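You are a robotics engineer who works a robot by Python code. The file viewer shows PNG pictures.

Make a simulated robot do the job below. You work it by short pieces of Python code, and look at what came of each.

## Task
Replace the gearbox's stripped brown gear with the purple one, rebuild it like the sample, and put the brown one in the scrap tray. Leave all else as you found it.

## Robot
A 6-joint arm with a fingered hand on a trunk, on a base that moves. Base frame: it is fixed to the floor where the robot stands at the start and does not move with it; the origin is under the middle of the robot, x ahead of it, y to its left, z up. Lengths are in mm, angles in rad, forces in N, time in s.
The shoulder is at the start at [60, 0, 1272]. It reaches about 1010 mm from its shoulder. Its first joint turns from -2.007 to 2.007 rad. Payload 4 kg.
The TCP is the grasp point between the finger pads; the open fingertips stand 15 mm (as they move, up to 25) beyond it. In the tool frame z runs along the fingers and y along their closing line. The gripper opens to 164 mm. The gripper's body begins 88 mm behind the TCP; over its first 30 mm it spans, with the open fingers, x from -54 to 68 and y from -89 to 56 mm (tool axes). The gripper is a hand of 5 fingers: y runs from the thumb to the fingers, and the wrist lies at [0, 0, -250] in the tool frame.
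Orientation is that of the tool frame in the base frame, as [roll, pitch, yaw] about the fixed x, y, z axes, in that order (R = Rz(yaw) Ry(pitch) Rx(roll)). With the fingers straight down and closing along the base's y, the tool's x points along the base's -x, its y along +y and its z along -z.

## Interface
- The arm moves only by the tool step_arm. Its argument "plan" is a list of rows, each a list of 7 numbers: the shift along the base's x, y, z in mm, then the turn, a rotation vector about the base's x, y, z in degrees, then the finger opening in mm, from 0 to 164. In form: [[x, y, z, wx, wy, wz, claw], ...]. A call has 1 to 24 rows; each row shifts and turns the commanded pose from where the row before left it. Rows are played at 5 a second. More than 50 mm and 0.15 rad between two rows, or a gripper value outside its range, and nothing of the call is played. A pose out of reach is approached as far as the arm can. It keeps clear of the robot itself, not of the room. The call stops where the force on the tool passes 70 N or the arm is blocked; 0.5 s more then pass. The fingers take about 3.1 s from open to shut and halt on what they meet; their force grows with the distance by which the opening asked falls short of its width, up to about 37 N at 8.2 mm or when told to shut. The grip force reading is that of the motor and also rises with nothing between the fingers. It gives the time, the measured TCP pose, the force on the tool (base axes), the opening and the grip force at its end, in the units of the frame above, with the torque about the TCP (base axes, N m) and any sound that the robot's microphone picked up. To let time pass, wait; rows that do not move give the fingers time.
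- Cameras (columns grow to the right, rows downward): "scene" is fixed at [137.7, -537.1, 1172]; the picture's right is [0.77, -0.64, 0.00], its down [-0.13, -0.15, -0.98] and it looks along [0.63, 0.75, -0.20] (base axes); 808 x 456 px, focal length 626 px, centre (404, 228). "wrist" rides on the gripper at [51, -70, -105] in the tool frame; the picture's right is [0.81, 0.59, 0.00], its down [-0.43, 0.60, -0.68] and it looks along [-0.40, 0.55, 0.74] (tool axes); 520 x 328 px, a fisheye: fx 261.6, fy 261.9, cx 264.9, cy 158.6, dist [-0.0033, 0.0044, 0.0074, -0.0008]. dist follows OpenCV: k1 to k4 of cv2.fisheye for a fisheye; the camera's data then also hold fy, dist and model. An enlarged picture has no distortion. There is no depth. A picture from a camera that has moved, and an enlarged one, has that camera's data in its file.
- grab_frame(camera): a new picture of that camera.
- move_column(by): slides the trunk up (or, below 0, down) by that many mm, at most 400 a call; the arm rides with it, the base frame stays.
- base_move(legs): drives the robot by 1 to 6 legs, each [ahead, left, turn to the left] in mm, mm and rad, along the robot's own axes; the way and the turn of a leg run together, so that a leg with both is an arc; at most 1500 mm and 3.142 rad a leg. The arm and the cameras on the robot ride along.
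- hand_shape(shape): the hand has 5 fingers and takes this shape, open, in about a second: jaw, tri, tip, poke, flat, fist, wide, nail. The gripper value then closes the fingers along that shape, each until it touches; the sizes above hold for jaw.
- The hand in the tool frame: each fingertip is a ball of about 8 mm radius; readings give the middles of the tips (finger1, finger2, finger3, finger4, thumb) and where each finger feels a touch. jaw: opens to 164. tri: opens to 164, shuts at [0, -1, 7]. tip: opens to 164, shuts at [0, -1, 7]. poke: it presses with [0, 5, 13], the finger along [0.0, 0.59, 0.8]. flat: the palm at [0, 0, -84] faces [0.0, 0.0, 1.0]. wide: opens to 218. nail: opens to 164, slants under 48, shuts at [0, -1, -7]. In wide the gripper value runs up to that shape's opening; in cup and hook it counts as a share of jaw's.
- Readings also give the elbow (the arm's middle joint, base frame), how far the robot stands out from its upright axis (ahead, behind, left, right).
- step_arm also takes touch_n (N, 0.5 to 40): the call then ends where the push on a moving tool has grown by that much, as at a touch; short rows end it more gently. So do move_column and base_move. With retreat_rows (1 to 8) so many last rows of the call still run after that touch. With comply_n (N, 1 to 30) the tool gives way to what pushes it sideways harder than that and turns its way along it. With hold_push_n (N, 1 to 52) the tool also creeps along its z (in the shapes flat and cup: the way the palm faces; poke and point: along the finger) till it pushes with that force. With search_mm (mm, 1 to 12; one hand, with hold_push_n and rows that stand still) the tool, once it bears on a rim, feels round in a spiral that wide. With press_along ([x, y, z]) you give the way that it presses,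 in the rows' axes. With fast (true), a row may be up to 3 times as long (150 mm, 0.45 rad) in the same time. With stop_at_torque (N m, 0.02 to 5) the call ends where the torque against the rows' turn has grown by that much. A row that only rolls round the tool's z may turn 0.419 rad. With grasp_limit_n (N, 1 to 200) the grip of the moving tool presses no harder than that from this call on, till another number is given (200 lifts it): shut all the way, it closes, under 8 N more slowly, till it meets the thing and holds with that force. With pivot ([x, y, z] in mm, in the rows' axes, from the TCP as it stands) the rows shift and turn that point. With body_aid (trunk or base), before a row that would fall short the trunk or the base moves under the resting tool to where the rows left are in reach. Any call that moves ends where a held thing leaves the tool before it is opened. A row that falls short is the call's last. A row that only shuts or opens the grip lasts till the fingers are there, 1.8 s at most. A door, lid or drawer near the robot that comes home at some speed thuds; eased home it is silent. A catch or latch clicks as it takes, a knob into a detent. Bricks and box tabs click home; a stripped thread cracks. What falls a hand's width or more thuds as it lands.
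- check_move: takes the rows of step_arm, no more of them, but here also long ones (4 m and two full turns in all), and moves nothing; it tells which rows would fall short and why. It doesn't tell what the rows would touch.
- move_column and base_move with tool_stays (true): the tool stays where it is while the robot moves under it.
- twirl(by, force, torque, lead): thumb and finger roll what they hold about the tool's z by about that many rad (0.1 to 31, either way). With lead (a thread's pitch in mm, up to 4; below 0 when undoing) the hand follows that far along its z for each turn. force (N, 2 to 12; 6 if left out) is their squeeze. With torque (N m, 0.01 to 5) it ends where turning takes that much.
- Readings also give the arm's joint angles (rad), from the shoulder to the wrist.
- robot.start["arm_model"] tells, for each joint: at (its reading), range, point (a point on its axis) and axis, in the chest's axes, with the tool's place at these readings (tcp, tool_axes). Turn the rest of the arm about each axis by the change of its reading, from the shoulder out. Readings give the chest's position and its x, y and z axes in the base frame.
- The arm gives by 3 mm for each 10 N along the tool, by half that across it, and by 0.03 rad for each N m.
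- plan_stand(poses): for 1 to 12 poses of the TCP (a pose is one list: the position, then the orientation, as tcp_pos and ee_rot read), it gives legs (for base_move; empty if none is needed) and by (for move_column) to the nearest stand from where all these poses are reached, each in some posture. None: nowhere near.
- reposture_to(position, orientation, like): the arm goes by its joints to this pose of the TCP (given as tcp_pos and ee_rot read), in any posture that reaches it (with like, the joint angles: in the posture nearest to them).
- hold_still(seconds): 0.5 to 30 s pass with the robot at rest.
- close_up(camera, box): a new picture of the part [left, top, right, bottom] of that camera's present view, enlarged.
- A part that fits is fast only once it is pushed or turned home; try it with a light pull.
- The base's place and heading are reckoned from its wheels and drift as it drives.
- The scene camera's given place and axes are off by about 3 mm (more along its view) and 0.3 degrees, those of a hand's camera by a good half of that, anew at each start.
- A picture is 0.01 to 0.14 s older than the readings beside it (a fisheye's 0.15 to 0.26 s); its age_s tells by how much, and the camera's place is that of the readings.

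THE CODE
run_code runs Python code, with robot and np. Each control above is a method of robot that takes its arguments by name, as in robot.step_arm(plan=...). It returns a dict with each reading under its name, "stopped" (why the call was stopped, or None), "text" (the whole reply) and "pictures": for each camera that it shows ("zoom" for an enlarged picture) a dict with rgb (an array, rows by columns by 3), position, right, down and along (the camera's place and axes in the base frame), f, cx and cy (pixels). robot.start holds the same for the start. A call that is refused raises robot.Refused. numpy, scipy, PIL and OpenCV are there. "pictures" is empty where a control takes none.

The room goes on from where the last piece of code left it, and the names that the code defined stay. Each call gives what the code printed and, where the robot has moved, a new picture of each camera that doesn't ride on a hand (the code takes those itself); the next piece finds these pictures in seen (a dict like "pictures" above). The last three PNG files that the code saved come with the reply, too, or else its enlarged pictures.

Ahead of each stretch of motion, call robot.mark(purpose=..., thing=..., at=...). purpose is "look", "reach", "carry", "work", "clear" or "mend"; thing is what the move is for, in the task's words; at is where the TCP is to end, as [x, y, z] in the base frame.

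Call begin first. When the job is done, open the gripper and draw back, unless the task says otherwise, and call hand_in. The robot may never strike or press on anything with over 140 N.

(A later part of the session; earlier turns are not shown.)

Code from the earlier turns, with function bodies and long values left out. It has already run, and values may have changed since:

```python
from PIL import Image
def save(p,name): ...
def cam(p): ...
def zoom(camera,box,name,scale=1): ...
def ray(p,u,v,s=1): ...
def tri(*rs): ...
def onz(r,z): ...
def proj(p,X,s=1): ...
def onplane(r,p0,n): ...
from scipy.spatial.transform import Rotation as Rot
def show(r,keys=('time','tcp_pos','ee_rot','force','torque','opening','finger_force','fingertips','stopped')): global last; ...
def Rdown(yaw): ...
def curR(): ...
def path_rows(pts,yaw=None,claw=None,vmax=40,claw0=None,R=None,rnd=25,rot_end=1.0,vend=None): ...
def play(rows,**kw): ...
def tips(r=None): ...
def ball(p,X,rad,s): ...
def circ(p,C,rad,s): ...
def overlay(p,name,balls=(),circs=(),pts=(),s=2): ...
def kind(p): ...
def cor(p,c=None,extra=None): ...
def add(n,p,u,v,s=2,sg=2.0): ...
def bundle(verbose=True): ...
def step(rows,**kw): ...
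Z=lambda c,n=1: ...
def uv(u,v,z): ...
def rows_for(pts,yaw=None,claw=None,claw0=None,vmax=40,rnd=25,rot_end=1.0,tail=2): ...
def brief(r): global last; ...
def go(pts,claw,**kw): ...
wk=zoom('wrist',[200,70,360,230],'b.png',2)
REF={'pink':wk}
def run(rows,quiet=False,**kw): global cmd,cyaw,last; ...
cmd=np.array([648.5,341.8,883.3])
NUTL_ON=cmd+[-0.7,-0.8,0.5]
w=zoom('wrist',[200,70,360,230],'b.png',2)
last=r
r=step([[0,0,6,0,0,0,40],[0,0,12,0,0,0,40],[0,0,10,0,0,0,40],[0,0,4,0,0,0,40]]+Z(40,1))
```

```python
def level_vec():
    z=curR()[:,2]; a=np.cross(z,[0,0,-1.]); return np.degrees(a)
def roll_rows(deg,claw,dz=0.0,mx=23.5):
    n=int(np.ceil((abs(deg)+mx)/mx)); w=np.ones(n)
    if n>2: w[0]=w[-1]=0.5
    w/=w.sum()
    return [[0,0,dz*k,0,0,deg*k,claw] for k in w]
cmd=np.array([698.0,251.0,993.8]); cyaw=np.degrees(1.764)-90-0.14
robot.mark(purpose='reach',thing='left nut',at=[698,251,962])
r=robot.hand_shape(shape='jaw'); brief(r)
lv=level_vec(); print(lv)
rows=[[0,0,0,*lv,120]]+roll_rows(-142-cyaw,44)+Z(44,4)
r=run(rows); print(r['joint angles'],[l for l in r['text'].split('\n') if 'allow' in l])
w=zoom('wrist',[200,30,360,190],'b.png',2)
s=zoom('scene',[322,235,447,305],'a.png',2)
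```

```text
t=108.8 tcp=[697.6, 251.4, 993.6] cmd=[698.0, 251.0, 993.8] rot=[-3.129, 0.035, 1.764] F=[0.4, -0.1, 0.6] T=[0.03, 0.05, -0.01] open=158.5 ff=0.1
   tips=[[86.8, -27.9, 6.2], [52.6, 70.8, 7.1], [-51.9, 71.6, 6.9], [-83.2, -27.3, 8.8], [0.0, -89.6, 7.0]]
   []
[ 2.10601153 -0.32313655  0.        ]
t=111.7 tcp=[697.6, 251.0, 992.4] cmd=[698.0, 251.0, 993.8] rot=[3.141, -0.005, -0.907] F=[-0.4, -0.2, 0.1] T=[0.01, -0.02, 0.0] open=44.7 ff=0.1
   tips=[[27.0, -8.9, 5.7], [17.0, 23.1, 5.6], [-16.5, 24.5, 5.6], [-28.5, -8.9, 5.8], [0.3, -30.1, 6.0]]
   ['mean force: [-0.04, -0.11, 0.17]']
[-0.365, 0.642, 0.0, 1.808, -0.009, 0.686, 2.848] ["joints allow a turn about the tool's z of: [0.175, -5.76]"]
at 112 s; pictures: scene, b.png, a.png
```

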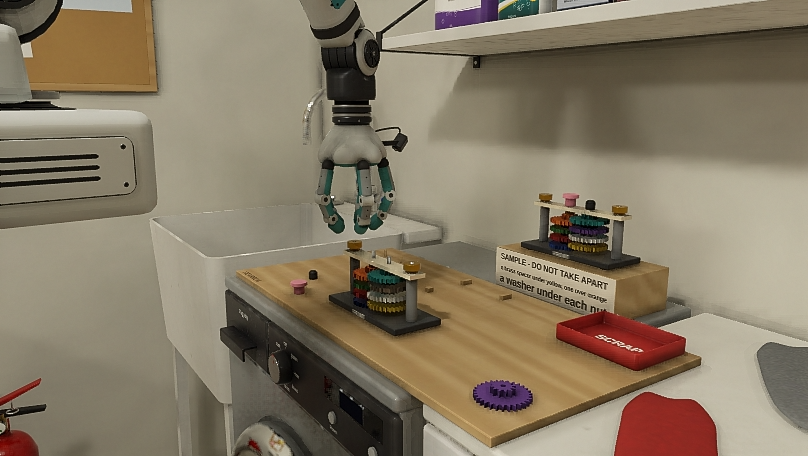

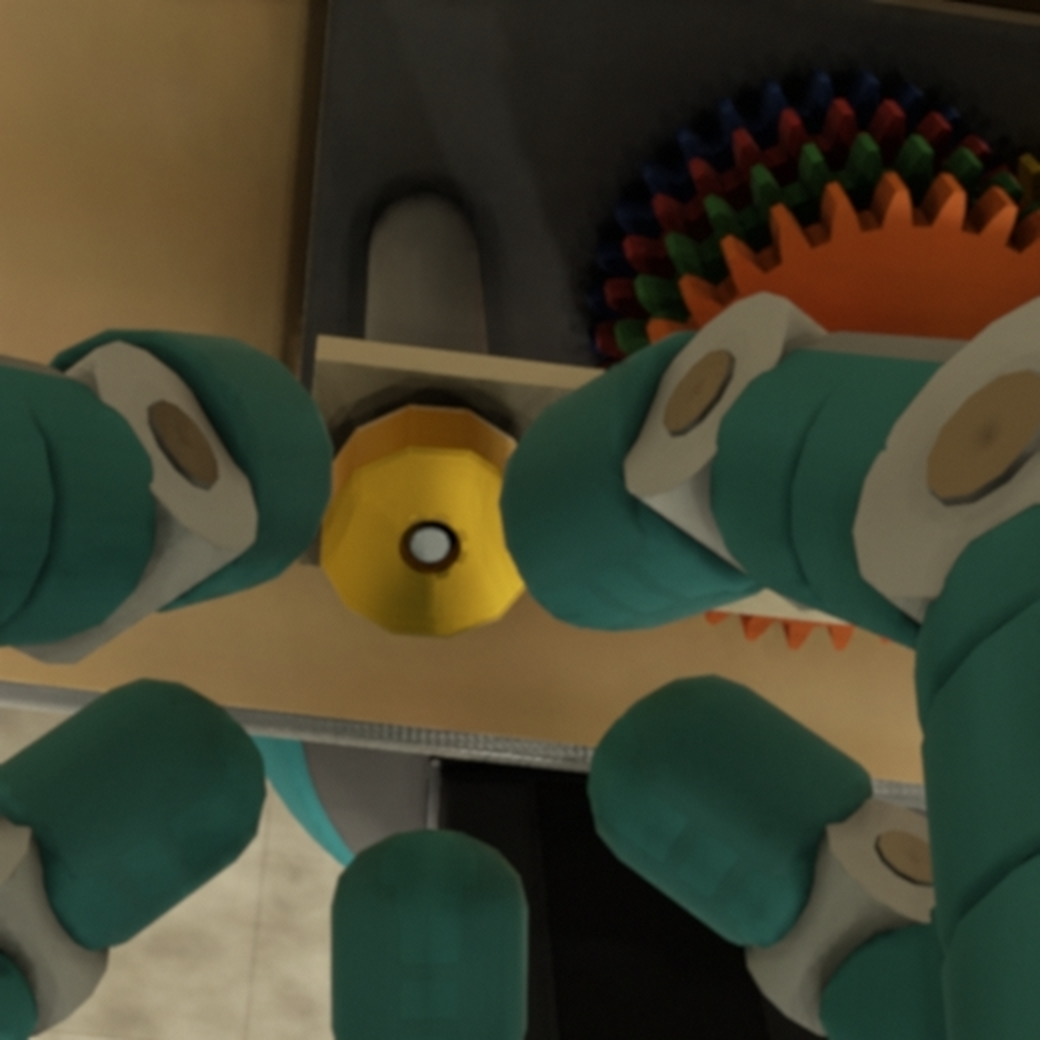

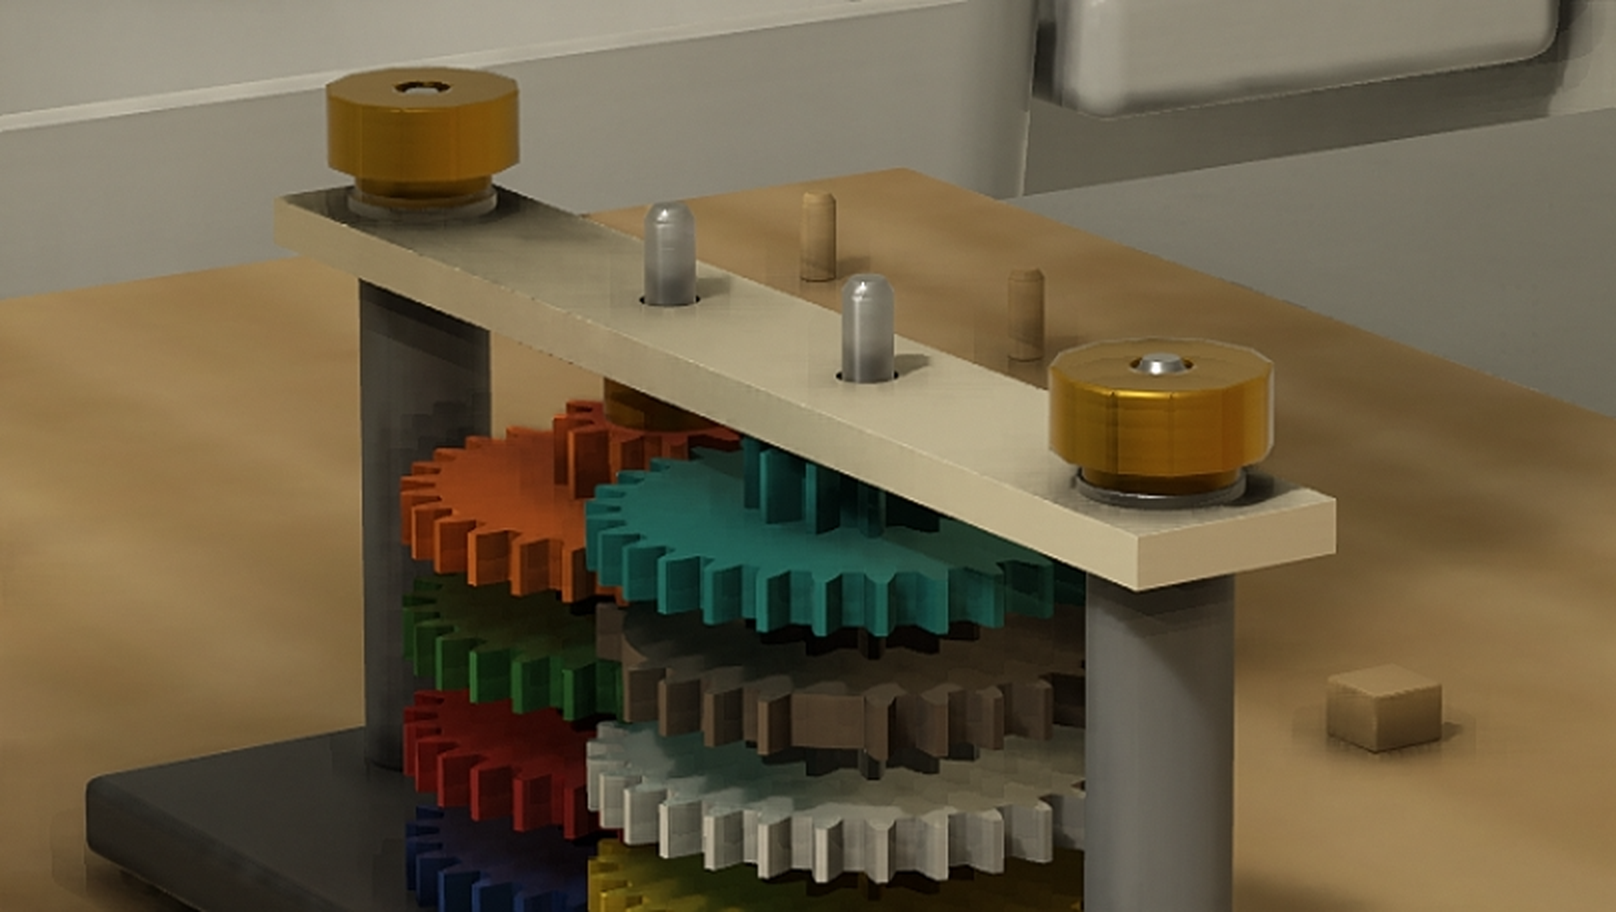

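```python
Rw=np.column_stack([[0.809,0.5878,0],[-0.4330,0.5960,-0.6763],[-0.3975,0.5471,0.7367]])
Rb=Rot.from_euler('xyz',last['ee_rot']).as_matrix(); print((Rb.T@np.column_stack([w['right'],w['down'],w['along']])).T.round(4), Rb.T@(w['position']-last['tcp_pos']))
WC=np.array([51.0,-70.2,-105.0])
def tcam(p,c=None):
    q=dict(p); q['position']=WC.copy(); q['right'],q['down'],q['along']=Rw.T
    return cor(q,WCAL if c is None else c)
WCAL=np.array([-2.3,0,0,0.0,0.05,0])
for n,p,X,uvp in (('pink',wk,[0,0,3.5],(434,456)),('black',REF['black_grip'],[0,0,-0.5],(437,487)),('nut',wk,[0,0,3.8],(433,468)),('shaftA',wk,[0,0,38.5],(431,243))):
    print(n,proj(tcam(p),X,2).round(1),uvp)
def in_tool(p,u,v,dz,s=2):
    o,d=ray(tcam(p),u,v,s); return o+d*(dz-o[2])/d[2]
def off_base(p,u,v,z,s=2):
    X=in_tool(p,u,v,cmd[2]-z,s); return (Rdown(cyaw)@X)[:2]
print(in_tool(w,431,545,993-957.3),off_base(w,431,545,957.3))
```

```text
[[ 0.8095  0.5871 -0.0011]
 [-0.4329  0.5956 -0.6766]
 [-0.3967  0.5482  0.7363]] [  50.0246135   -70.5281403  -104.29299818]
pink [439.7 472.3] (434, 456)
black [440.3 501.3] (437, 487)
nut [439.7 470.2] (433, 468)
shaftA [435.6 263.1] (431, 243)
[ 0.6743596  -1.64733172 35.7       ] [1.23042905 0.45523854]
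at 112 s; pictures: none, as the robot has not moved
```

```python
WCAL=np.array([-1.9,1.3,0,0.0,0.05,0])
print(off_base(w,431,545,957.5))
BOXW=[200,70,360,230]
r=go([[698.0,251.0,962.5]],44,vmax=12,tail=3)
w=zoom('wrist',BOXW,'b.png',2); wN0=w
s=zoom('scene',[325,230,385,264],'a.png',2)
```

```text
[-0.12267145 -0.00135532]
t=113.2 tcp=[697.8, 249.7, 961.1] cmd=[698.0, 251.0, 962.5] rot=[3.138, -0.006, -0.907] F=[0.1, 0.2, 0.1] T=[-0.01, 0.0, 0.01] open=45.0 ff=0.1
   tips=[[27.1, -9.2, 6.4], [18.6, 23.7, 5.9], [-17.9, 23.8, 7.3], [-28.5, -8.9, 5.8], [0.2, -31.1, 7.1]]
   ['mean force: [0.01, -0.42, -0.26]']
at 113 s; pictures: scene, b.png, a.png
```

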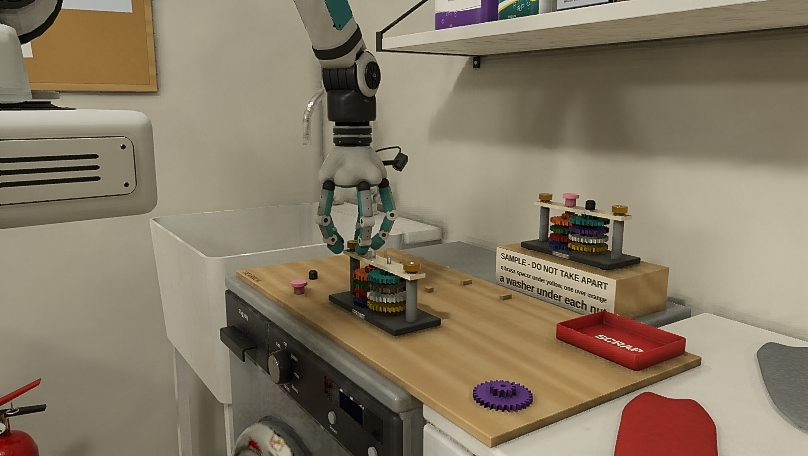

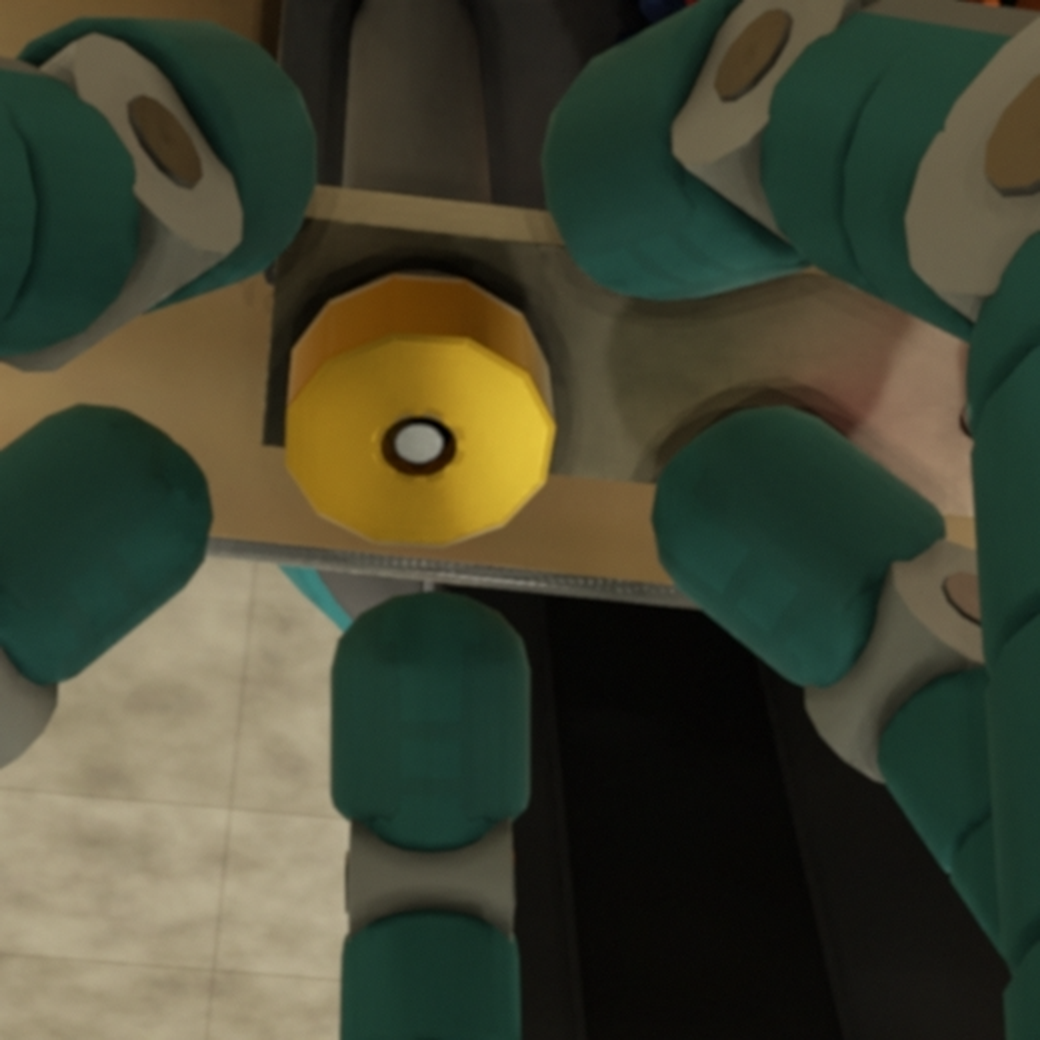

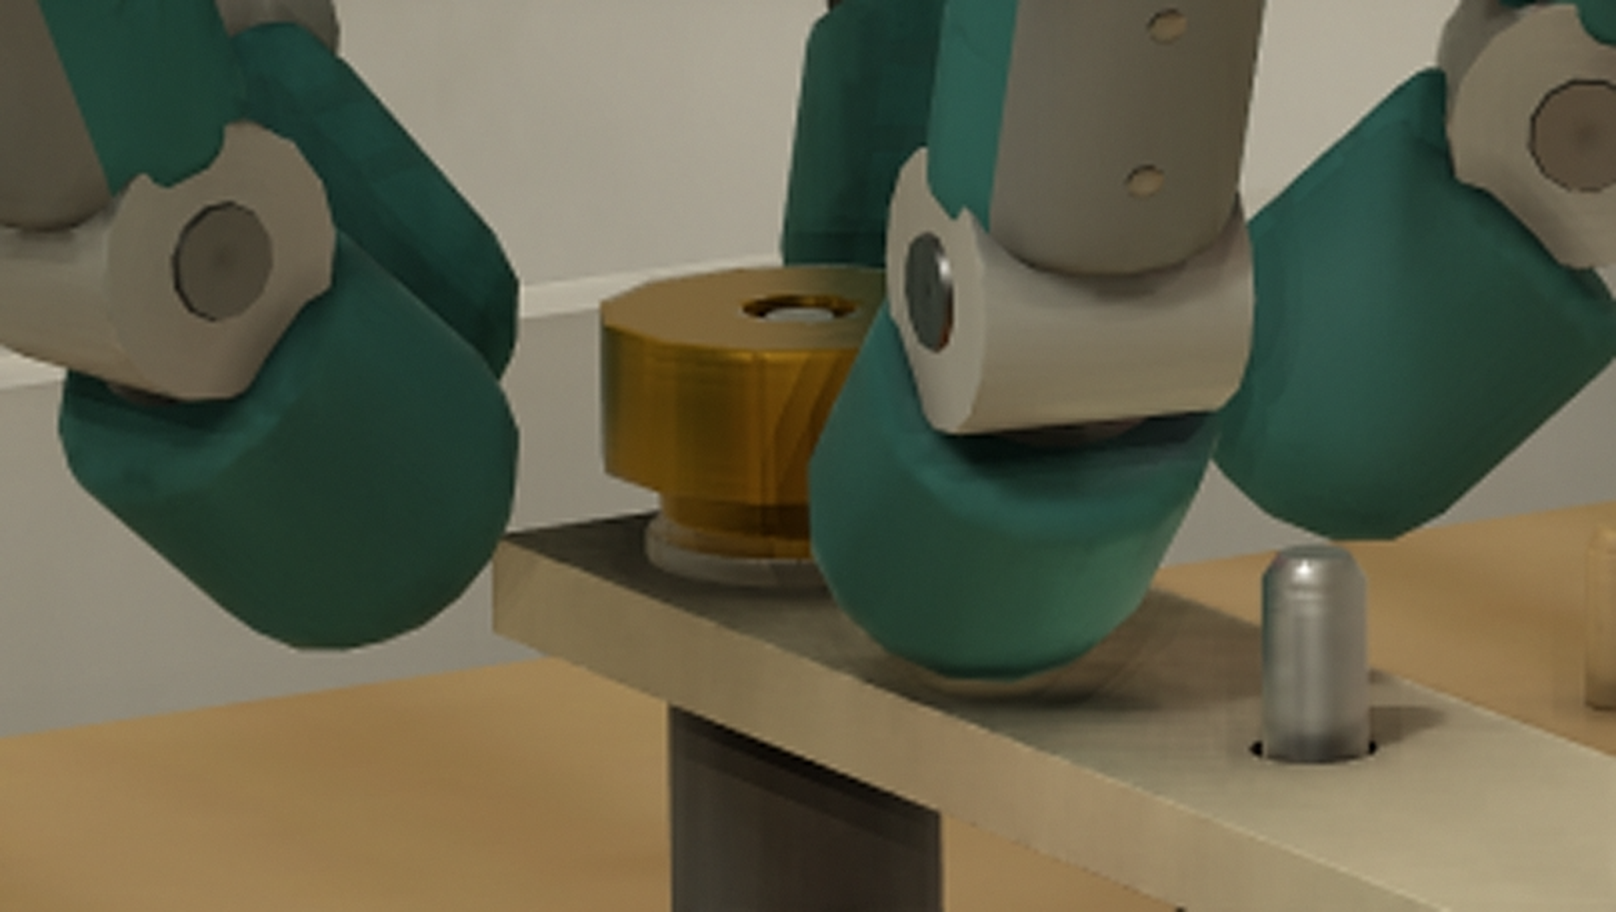

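```python
d=off_base(w,419,443,957.5+1.0); print(d)
robot.mark(purpose='work',thing='left nut, unscrew',at=[698,251,972])
r=run([[*d,0,0,0,0,0]]+Z(0,2),grasp_limit_n=10)
w=zoom('wrist',BOXW,'b.png',2)
if np.hypot(*r['force'][:2])<4:
    r=run(roll_rows(325,0,dz=0.9)+Z(0,2))
w=zoom('wrist',BOXW,'c.png',2)
s=zoom('scene',[325,230,385,264],'a.png',2)
```

```text
[1.19063221 1.47370939]
t=114.3 tcp=[699.3, 251.2, 960.3] cmd=[699.2, 252.5, 962.5] rot=[3.138, -0.006, -0.907] F=[0.2, -0.6, 0.3] T=[-0.01, -0.05, 0.02] open=20.1 ff=0.1
   tips=[[18.1, -6.2, 6.8], [11.6, 15.9, 7.1], [-10.9, 15.1, 6.9], [-18.5, -5.3, 6.7], [-0.4, -17.9, 7.5]]
   ['mean force: [-0.17, 0.38, -0.02]', 'touch: [-, [7.0, 10.4, 7.2], [-6.6, 9.2, 7.8], -, [0.8, -11.4, 7.1]]']
t=118.0 tcp=[699.8, 251.4, 960.7] cmd=[699.2, 252.5, 963.4] rot=[3.134, -0.007, -1.514] F=[-0.6, -1.3, 0.4] T=[-0.04, 0.0, -0.02] open=18.1 ff=10.1
   tips=[[16.1, -4.4, 5.5], [11.2, 13.7, 7.2], [-8.7, 13.7, 5.9], [-15.3, -4.7, 6.1], [-0.3, -16.6, 5.6]]
   ['mean force: [0.48, -2.04, -0.43]', 'touch: [[11.7, -4.1, 5.4], [6.4, 10.9, 6.6], [-5.7, 9.1, 5.5], [-11.3, -2.4, 6.2], [0.8, -10.5, 5.3]]']
at 118 s; pictures: scene, b.png, c.png, a.png
```

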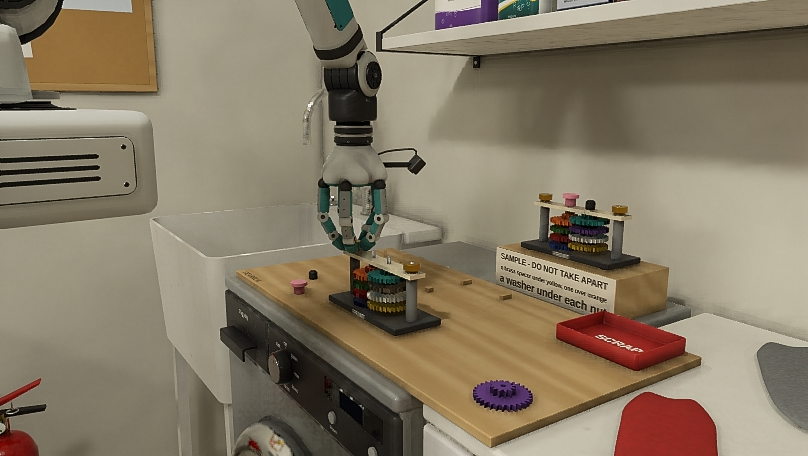

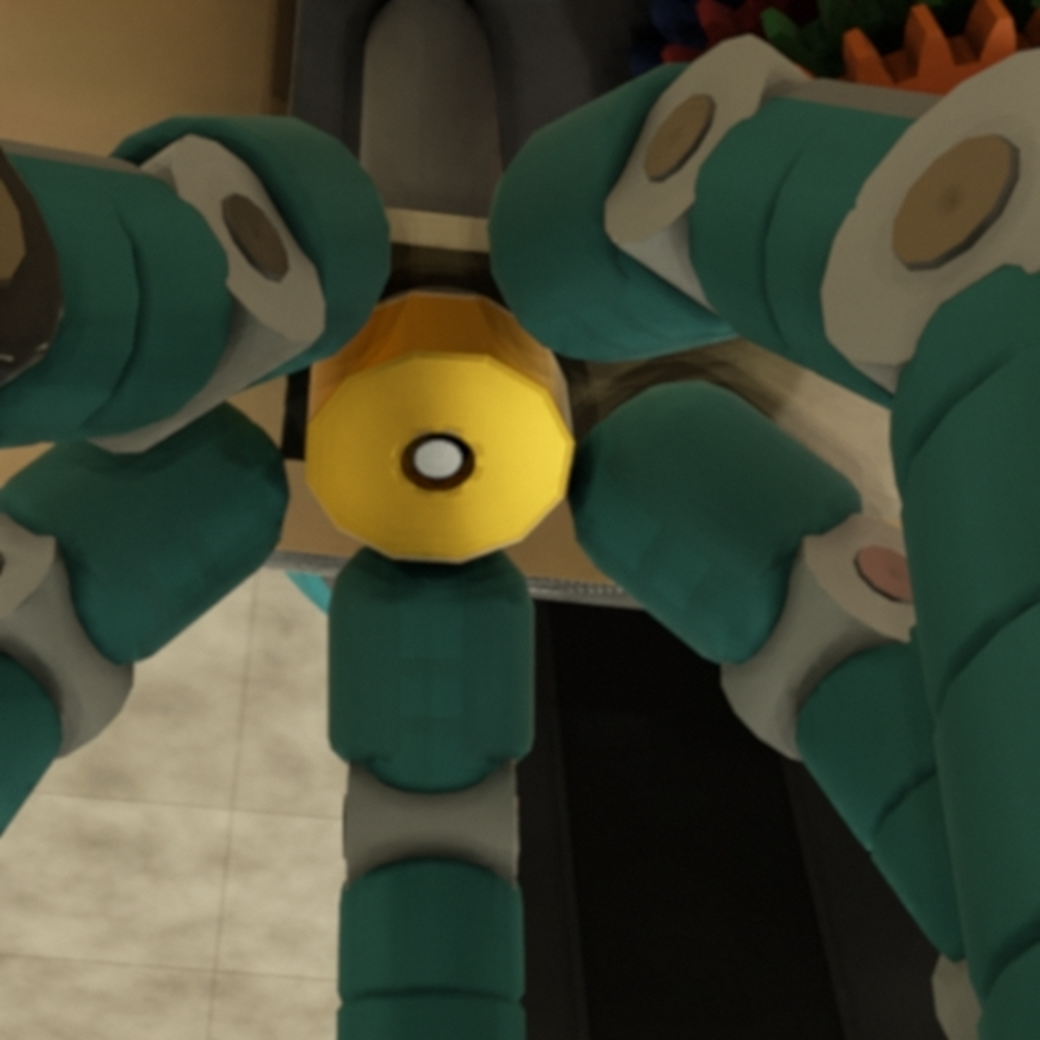

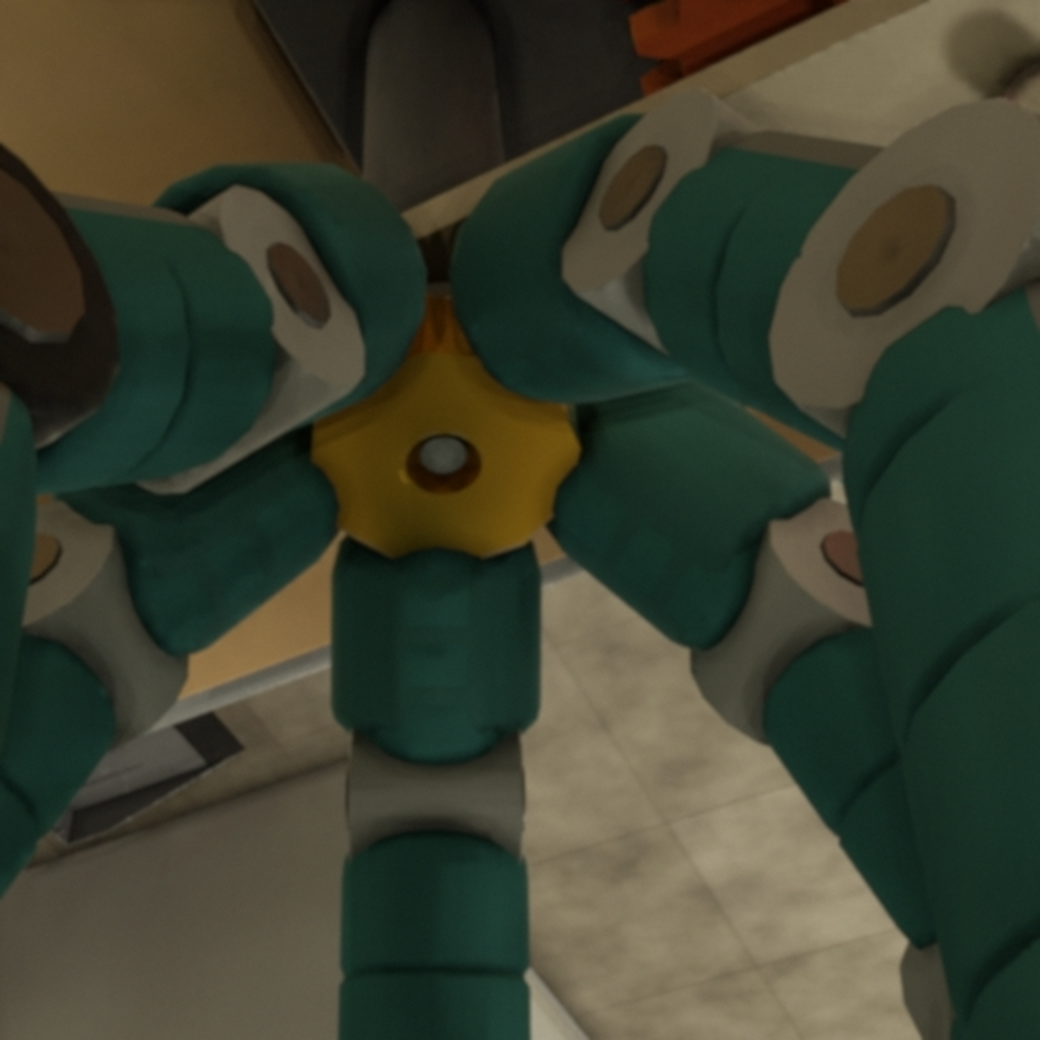

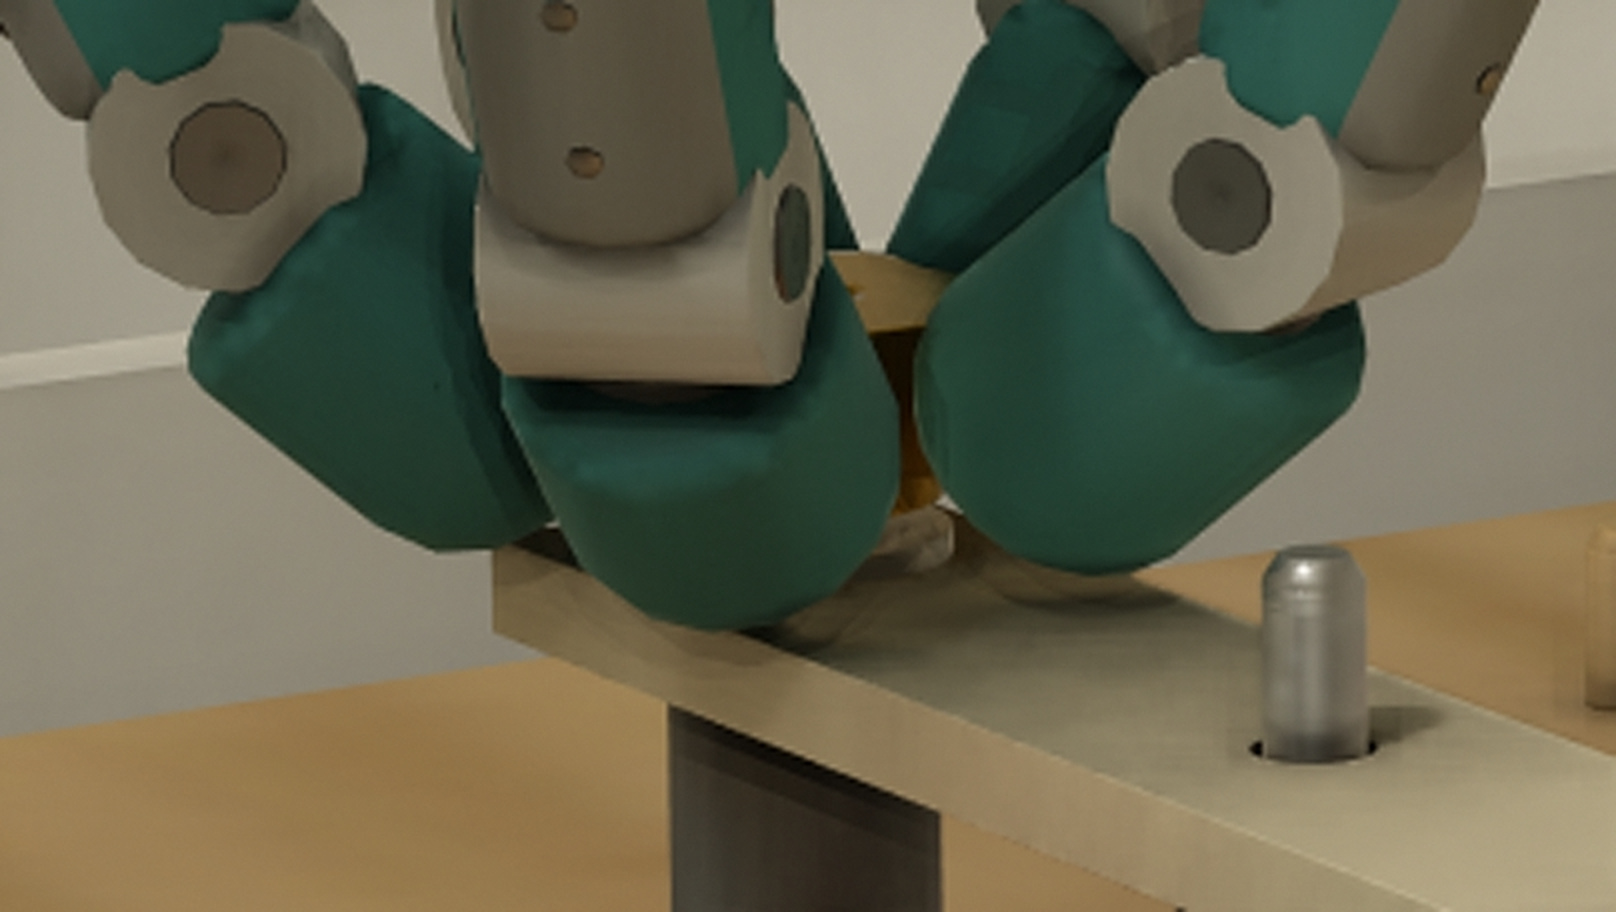

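```python
cmd[2]-=2.0
print('level',level_vec())
def meanF(r):
    return np.array(r.get('mean force',r['force']),float)
def unscrew_stroke(back_dz,extra=(0,0,0,0,0)):
    run([[extra[0],extra[1],0,extra[2],extra[3],0,33]]+Z(33,1)+roll_rows(-325,33,dz=back_dz))
    run(Z(0,1),grasp_limit_n=10)
    r=run(roll_rows(325,0,dz=0.9+1.2)+Z(0,4))
    return r
lv=level_vec()*0.6
r=unscrew_stroke(0.0,(0,-0.4,lv[0],lv[1],0))
w=zoom('wrist',BOXW,'c.png',2)
s=zoom('scene',[325,230,385,264],'a.png',2)
```

```text
level [ 0.42510334 -0.41155512  0.        ]
t=121.8 tcp=[699.2, 250.6, 962.1] cmd=[699.2, 252.1, 961.4] rot=[3.137, 0.001, -0.904] F=[0.5, 0.1, 0.0] T=[0.03, 0.03, 0.03] open=33.4 ff=0.1
   tips=[[23.9, -7.4, 7.8], [15.5, 20.0, 7.2], [-14.1, 20.1, 6.2], [-23.0, -8.4, 8.3], [0.3, -24.2, 5.8]]
   []
t=123.9 tcp=[698.3, 251.3, 962.4] cmd=[699.2, 252.1, 961.4] rot=[3.136, -0.001, -0.901] F=[-0.2, -0.1, -0.5] T=[0.01, 0.03, 0.01] open=19.5 ff=10.1
   tips=[[15.9, -4.9, 6.6], [9.9, 15.0, 7.2], [-10.8, 14.3, 5.9], [-15.1, -4.9, 5.6], [-0.3, -16.7, 5.5]]
   ['mean force: [-0.41, -0.38, 0.38]', 'touch: [[10.7, -2.7, 6.9], [8.1, 9.8, 6.6], [-8.5, 9.0, 6.4], [-10.2, -3.1, 6.3], [1.0, -11.5, 5.7]]']
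t=127.9 tcp=[699.9, 250.8, 964.3] cmd=[699.2, 252.1, 963.5] rot=[3.14, -0.005, -1.517] F=[-1.3, -1.3, -1.1] T=[0.01, 0.04, -0.05] open=19.2 ff=9.7
   tips=[[15.9, -4.9, 6.6], [11.1, 14.1, 6.9], [-10.8, 14.3, 5.9], [-14.5, -5.0, 7.1], [-0.3, -16.7, 5.5]]
   ['mean force: [-1.42, -1.52, -0.44]', 'touch: [[10.1, -3.4, 7.1], [8.8, 9.4, 7.4], [-6.8, 8.8, 6.6], [-9.3, -3.1, 7.3], [1.8, -11.1, 5.6]]']
at 128 s; pictures: scene, c.png, a.png
```

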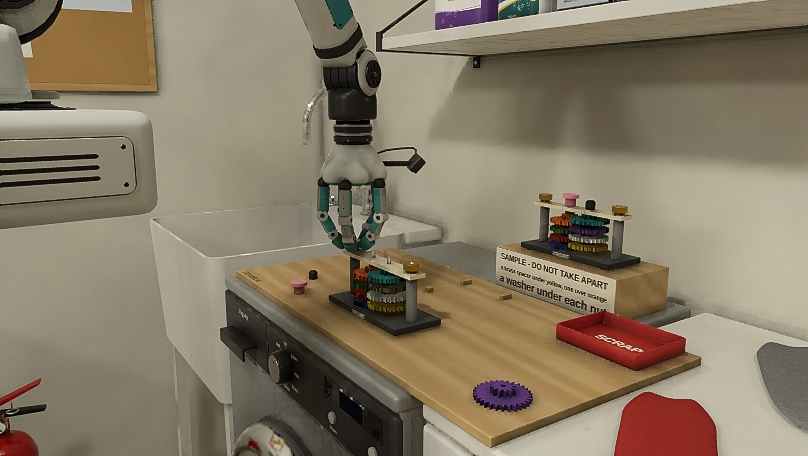

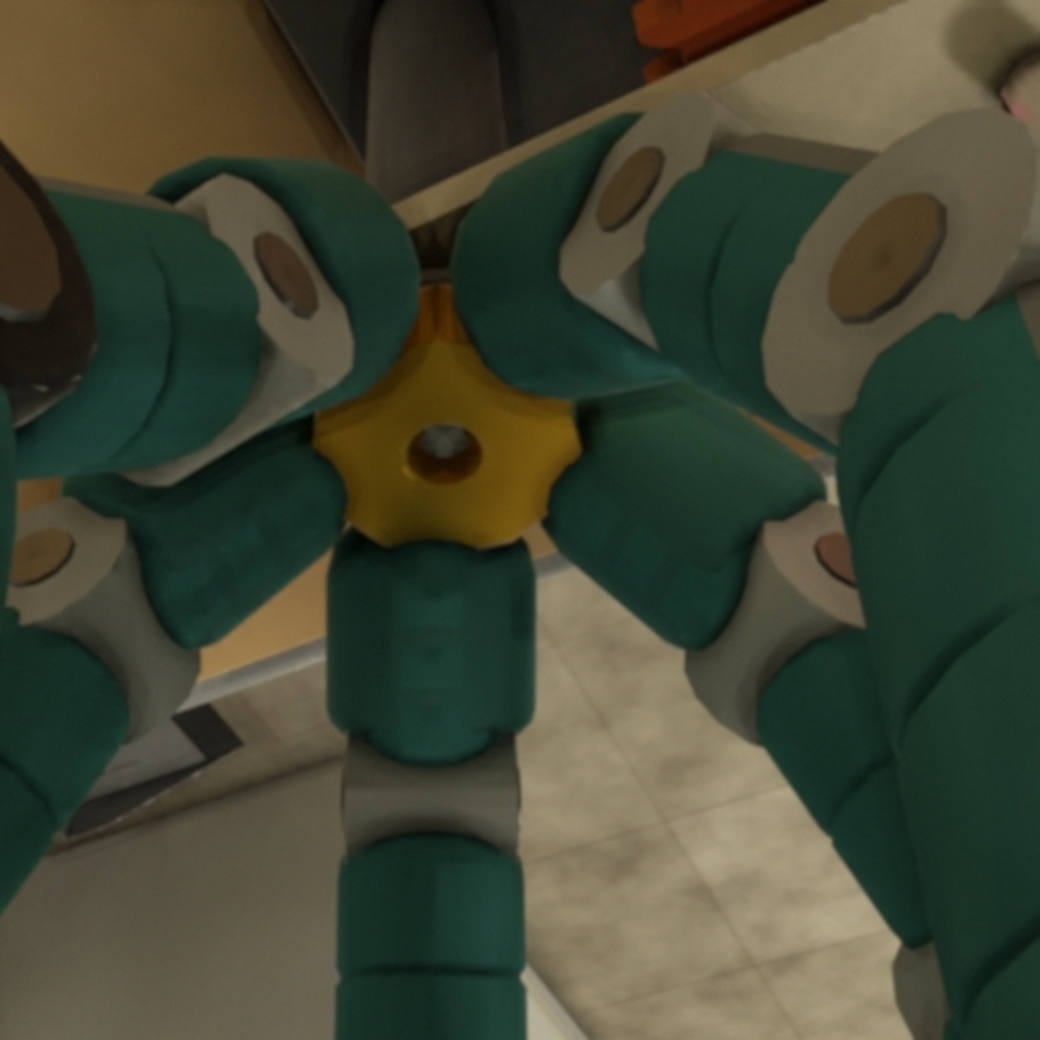

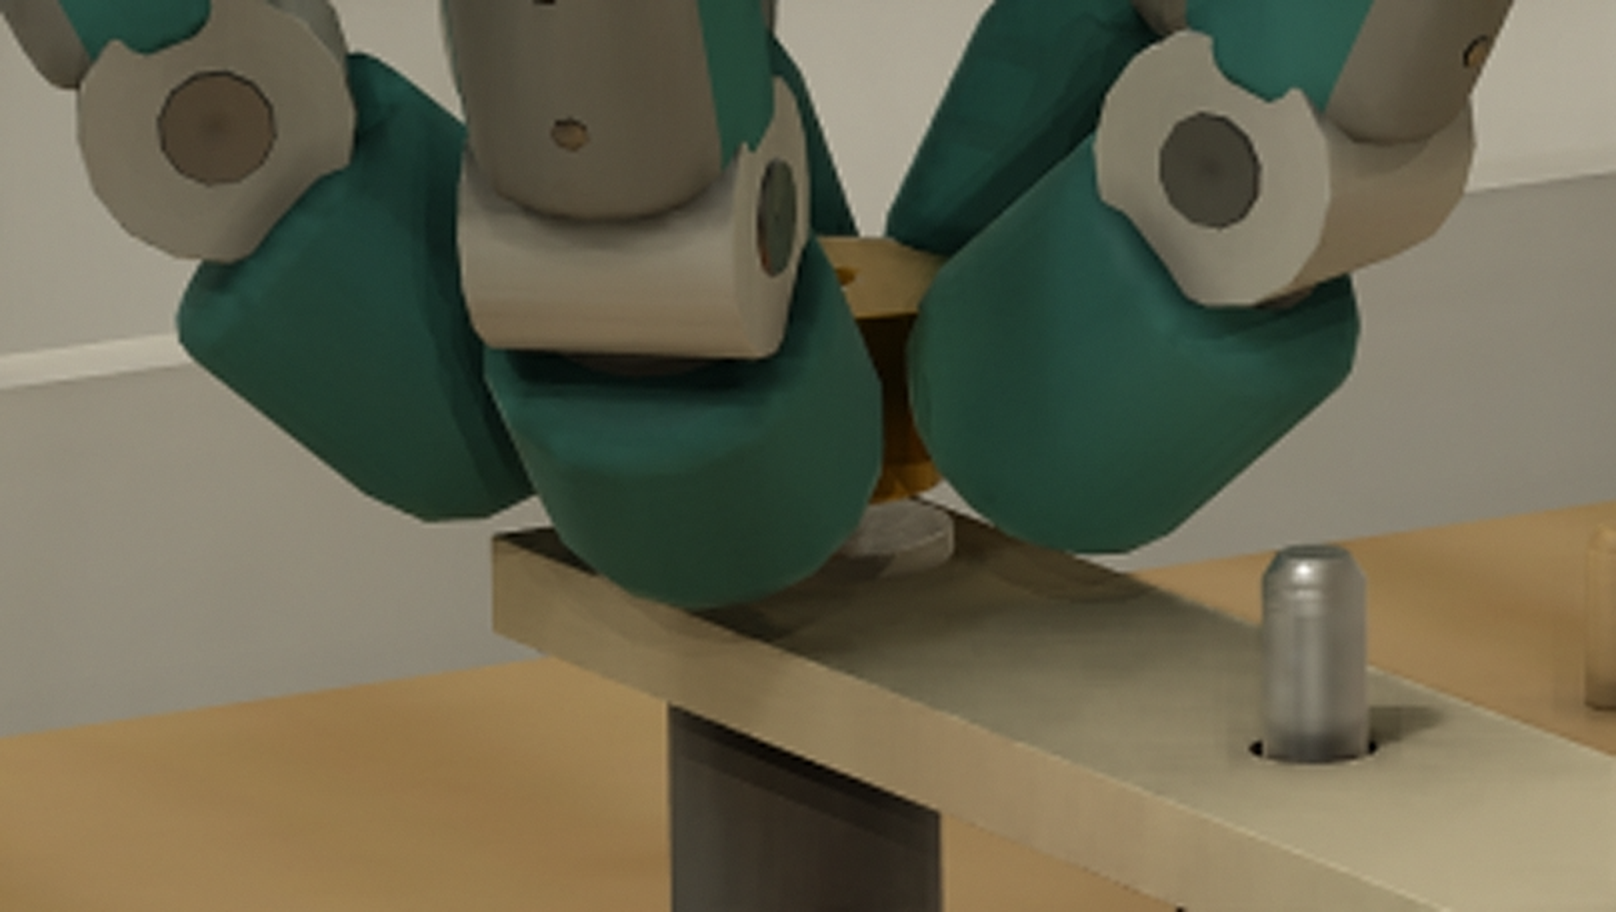

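```python
def unscrew_stroke(back_dz,pull=2.5,dxy=(0,0)):
    run([[dxy[0],dxy[1],0,0,0,0,33]]+Z(33,1)+roll_rows(-325,33,dz=back_dz))
    run(Z(0,1),grasp_limit_n=10)
    return run(roll_rows(325,0,dz=0.9+pull)+Z(0,4))
r=unscrew_stroke(-1.2,dxy=(-0.3,-0.3))
w=zoom('wrist',BOXW,'c.png',1)
s=zoom('scene',[325,230,385,264],'a.png',2)
```

```text
t=132.7 tcp=[699.7, 252.6, 963.7] cmd=[698.9, 251.8, 962.3] rot=[-3.142, 0.003, -0.909] F=[0.6, 0.7, -0.1] T=[-0.01, 0.03, -0.01] open=32.1 ff=0.1
   tips=[[23.6, -6.9, 6.7], [15.2, 20.8, 6.6], [-13.5, 19.9, 7.4], [-23.1, -7.2, 5.9], [-0.3, -24.8, 6.8]]
   []
t=133.8 tcp=[699.6, 252.3, 963.6] cmd=[698.9, 251.8, 962.3] rot=[-3.141, 0.004, -0.905] F=[2.2, -1.7, -0.3] T=[-0.04, -0.01, -0.03] open=15.8 ff=9.7
   tips=[[16.2, -5.7, 7.3], [10.7, 14.6, 7.1], [-11.2, 14.6, 6.5], [-15.6, -4.6, 5.9], [-0.8, -15.4, 7.2]]
   ['mean force: [0.28, -0.44, 0.27]', 'touch: [[10.4, -3.1, 8.4], [8.7, 10.3, 7.2], [-6.5, 11.8, 7.7], [-9.4, -3.0, 6.9], [-0.4, -9.9, 6.8]]']
t=137.8 tcp=[699.3, 251.9, 965.2] cmd=[698.9, 251.8, 965.7] rot=[-3.141, -0.005, -1.515] F=[1.2, 2.6, -3.1] T=[0.01, 0.03, -0.02] open=14.1 ff=10.3
   tips=[[15.9, -5.5, 6.4], [11.2, 14.9, 7.6], [-10.7, 14.2, 7.6], [-15.6, -4.6, 5.9], [0.6, -15.2, 7.2]]
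   ['mean force: [1.87, 1.41, -3.57]', 'touch: [[11.1, -3.8, 6.6], [7.7, 10.4, 8.2], [-6.1, 11.3, 6.5], [-9.1, -2.9, 6.0], [-0.7, -9.9, 6.9]]']
at 138 s; pictures: scene, c.png, a.png
```

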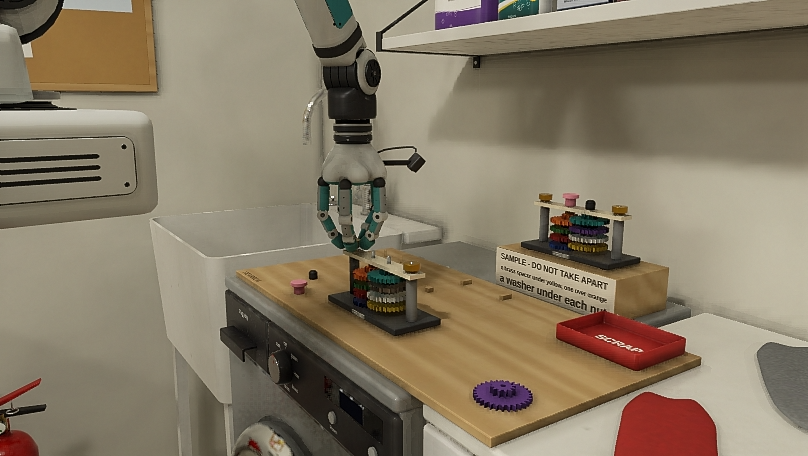

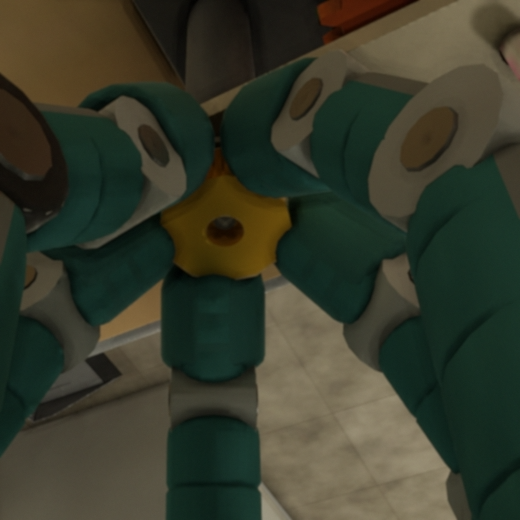

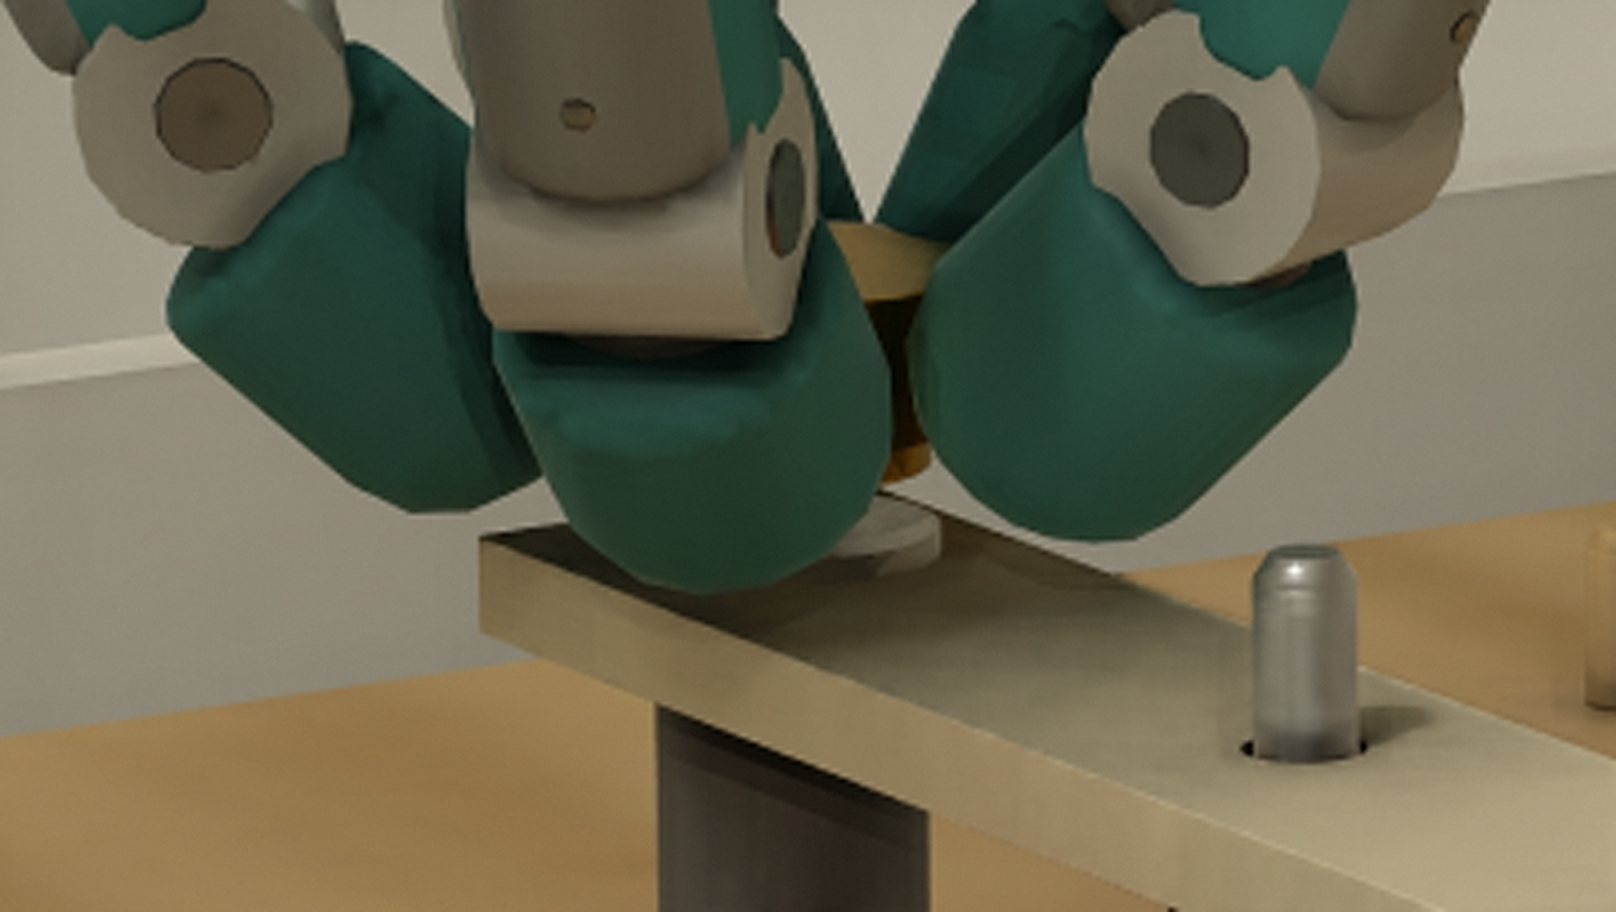

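```python
def nutpic(box):
    p=robot.close_up(camera='scene',box=box)['pictures']['zoom']; return p['rgb'][:,200:620]
BL=[325,226,385,260]
prev=2.5; ims=[]; nL=4
for k in range(3):
    r=unscrew_stroke(-prev,pull=1.7,dxy=(0.2,0.2) if k==0 else (0,0)); prev=1.7; nL+=1
    ims.append(nutpic(BL))
    if r['stopped'] or meanF(r)[2]>-0.9: break
Image.fromarray(np.hstack(ims)).save('a.png'); print(nL)
```

```text
t=143.5 tcp=[699.1, 252.2, 963.5] cmd=[699.1, 252.0, 963.2] rot=[3.141, 0.004, -0.906] F=[0.5, 0.8, 0.5] T=[0.01, 0.02, 0.0] open=32.6 ff=0.0
   tips=[[25.0, -7.5, 6.9], [14.6, 19.4, 6.9], [-15.3, 20.1, 7.4], [-23.4, -7.7, 6.9], [0.8, -24.2, 7.7]]
   []
t=145.0 tcp=[698.8, 252.2, 962.8] cmd=[699.1, 252.0, 963.2] rot=[3.141, 0.003, -0.901] F=[0.2, -1.3, -0.6] T=[0.01, -0.01, 0.04] open=17.4 ff=10.1
   tips=[[14.9, -6.1, 5.6], [10.6, 13.3, 7.4], [-11.1, 14.4, 7.8], [-16.2, -4.8, 7.7], [0.7, -15.2, 5.7]]
   ['mean force: [-0.14, -0.52, 0.19]', 'touch: [[10.9, -3.5, 5.6], [7.1, 10.2, 6.9], [-6.7, 10.2, 7.0], [-10.7, -4.3, 7.9], [0.6, -10.5, 6.5]]']
t=149.0 tcp=[699.3, 252.8, 966.5] cmd=[699.1, 252.0, 965.8] rot=[3.139, -0.004, -1.518] F=[1.5, 0.6, -0.3] T=[-0.01, 0.02, 0.01] open=17.4 ff=10.1
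   tips=[[16.7, -5.0, 7.0], [9.9, 14.1, 6.5], [-11.1, 14.4, 7.8], [-15.5, -4.6, 6.5], [0.7, -15.2, 5.7]]
   ['mean force: [0.24, -0.36, -0.38]', 'touch: [[12.5, -1.7, 7.8], [6.5, 9.8, 7.2], [-6.6, 11.6, 6.5], [-9.6, -3.4, 6.6], [-0.4, -10.3, 6.2]]']
5
at 149 s; pictures: scene, a.png
```

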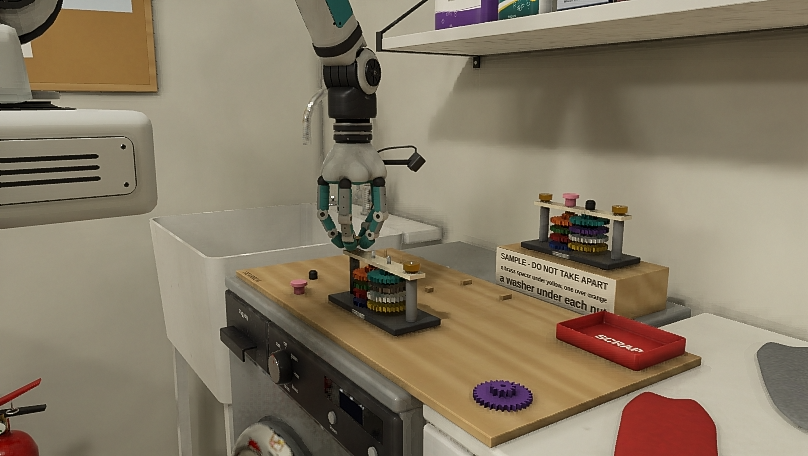

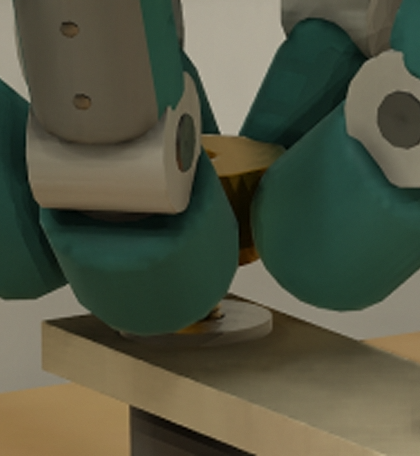

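```python
s=zoom('scene',[325,230,385,264],'a.png',2)
w=zoom('wrist',BOXW,'c.png',2)
```

```text
at 149 s; pictures: a.png, c.png
```

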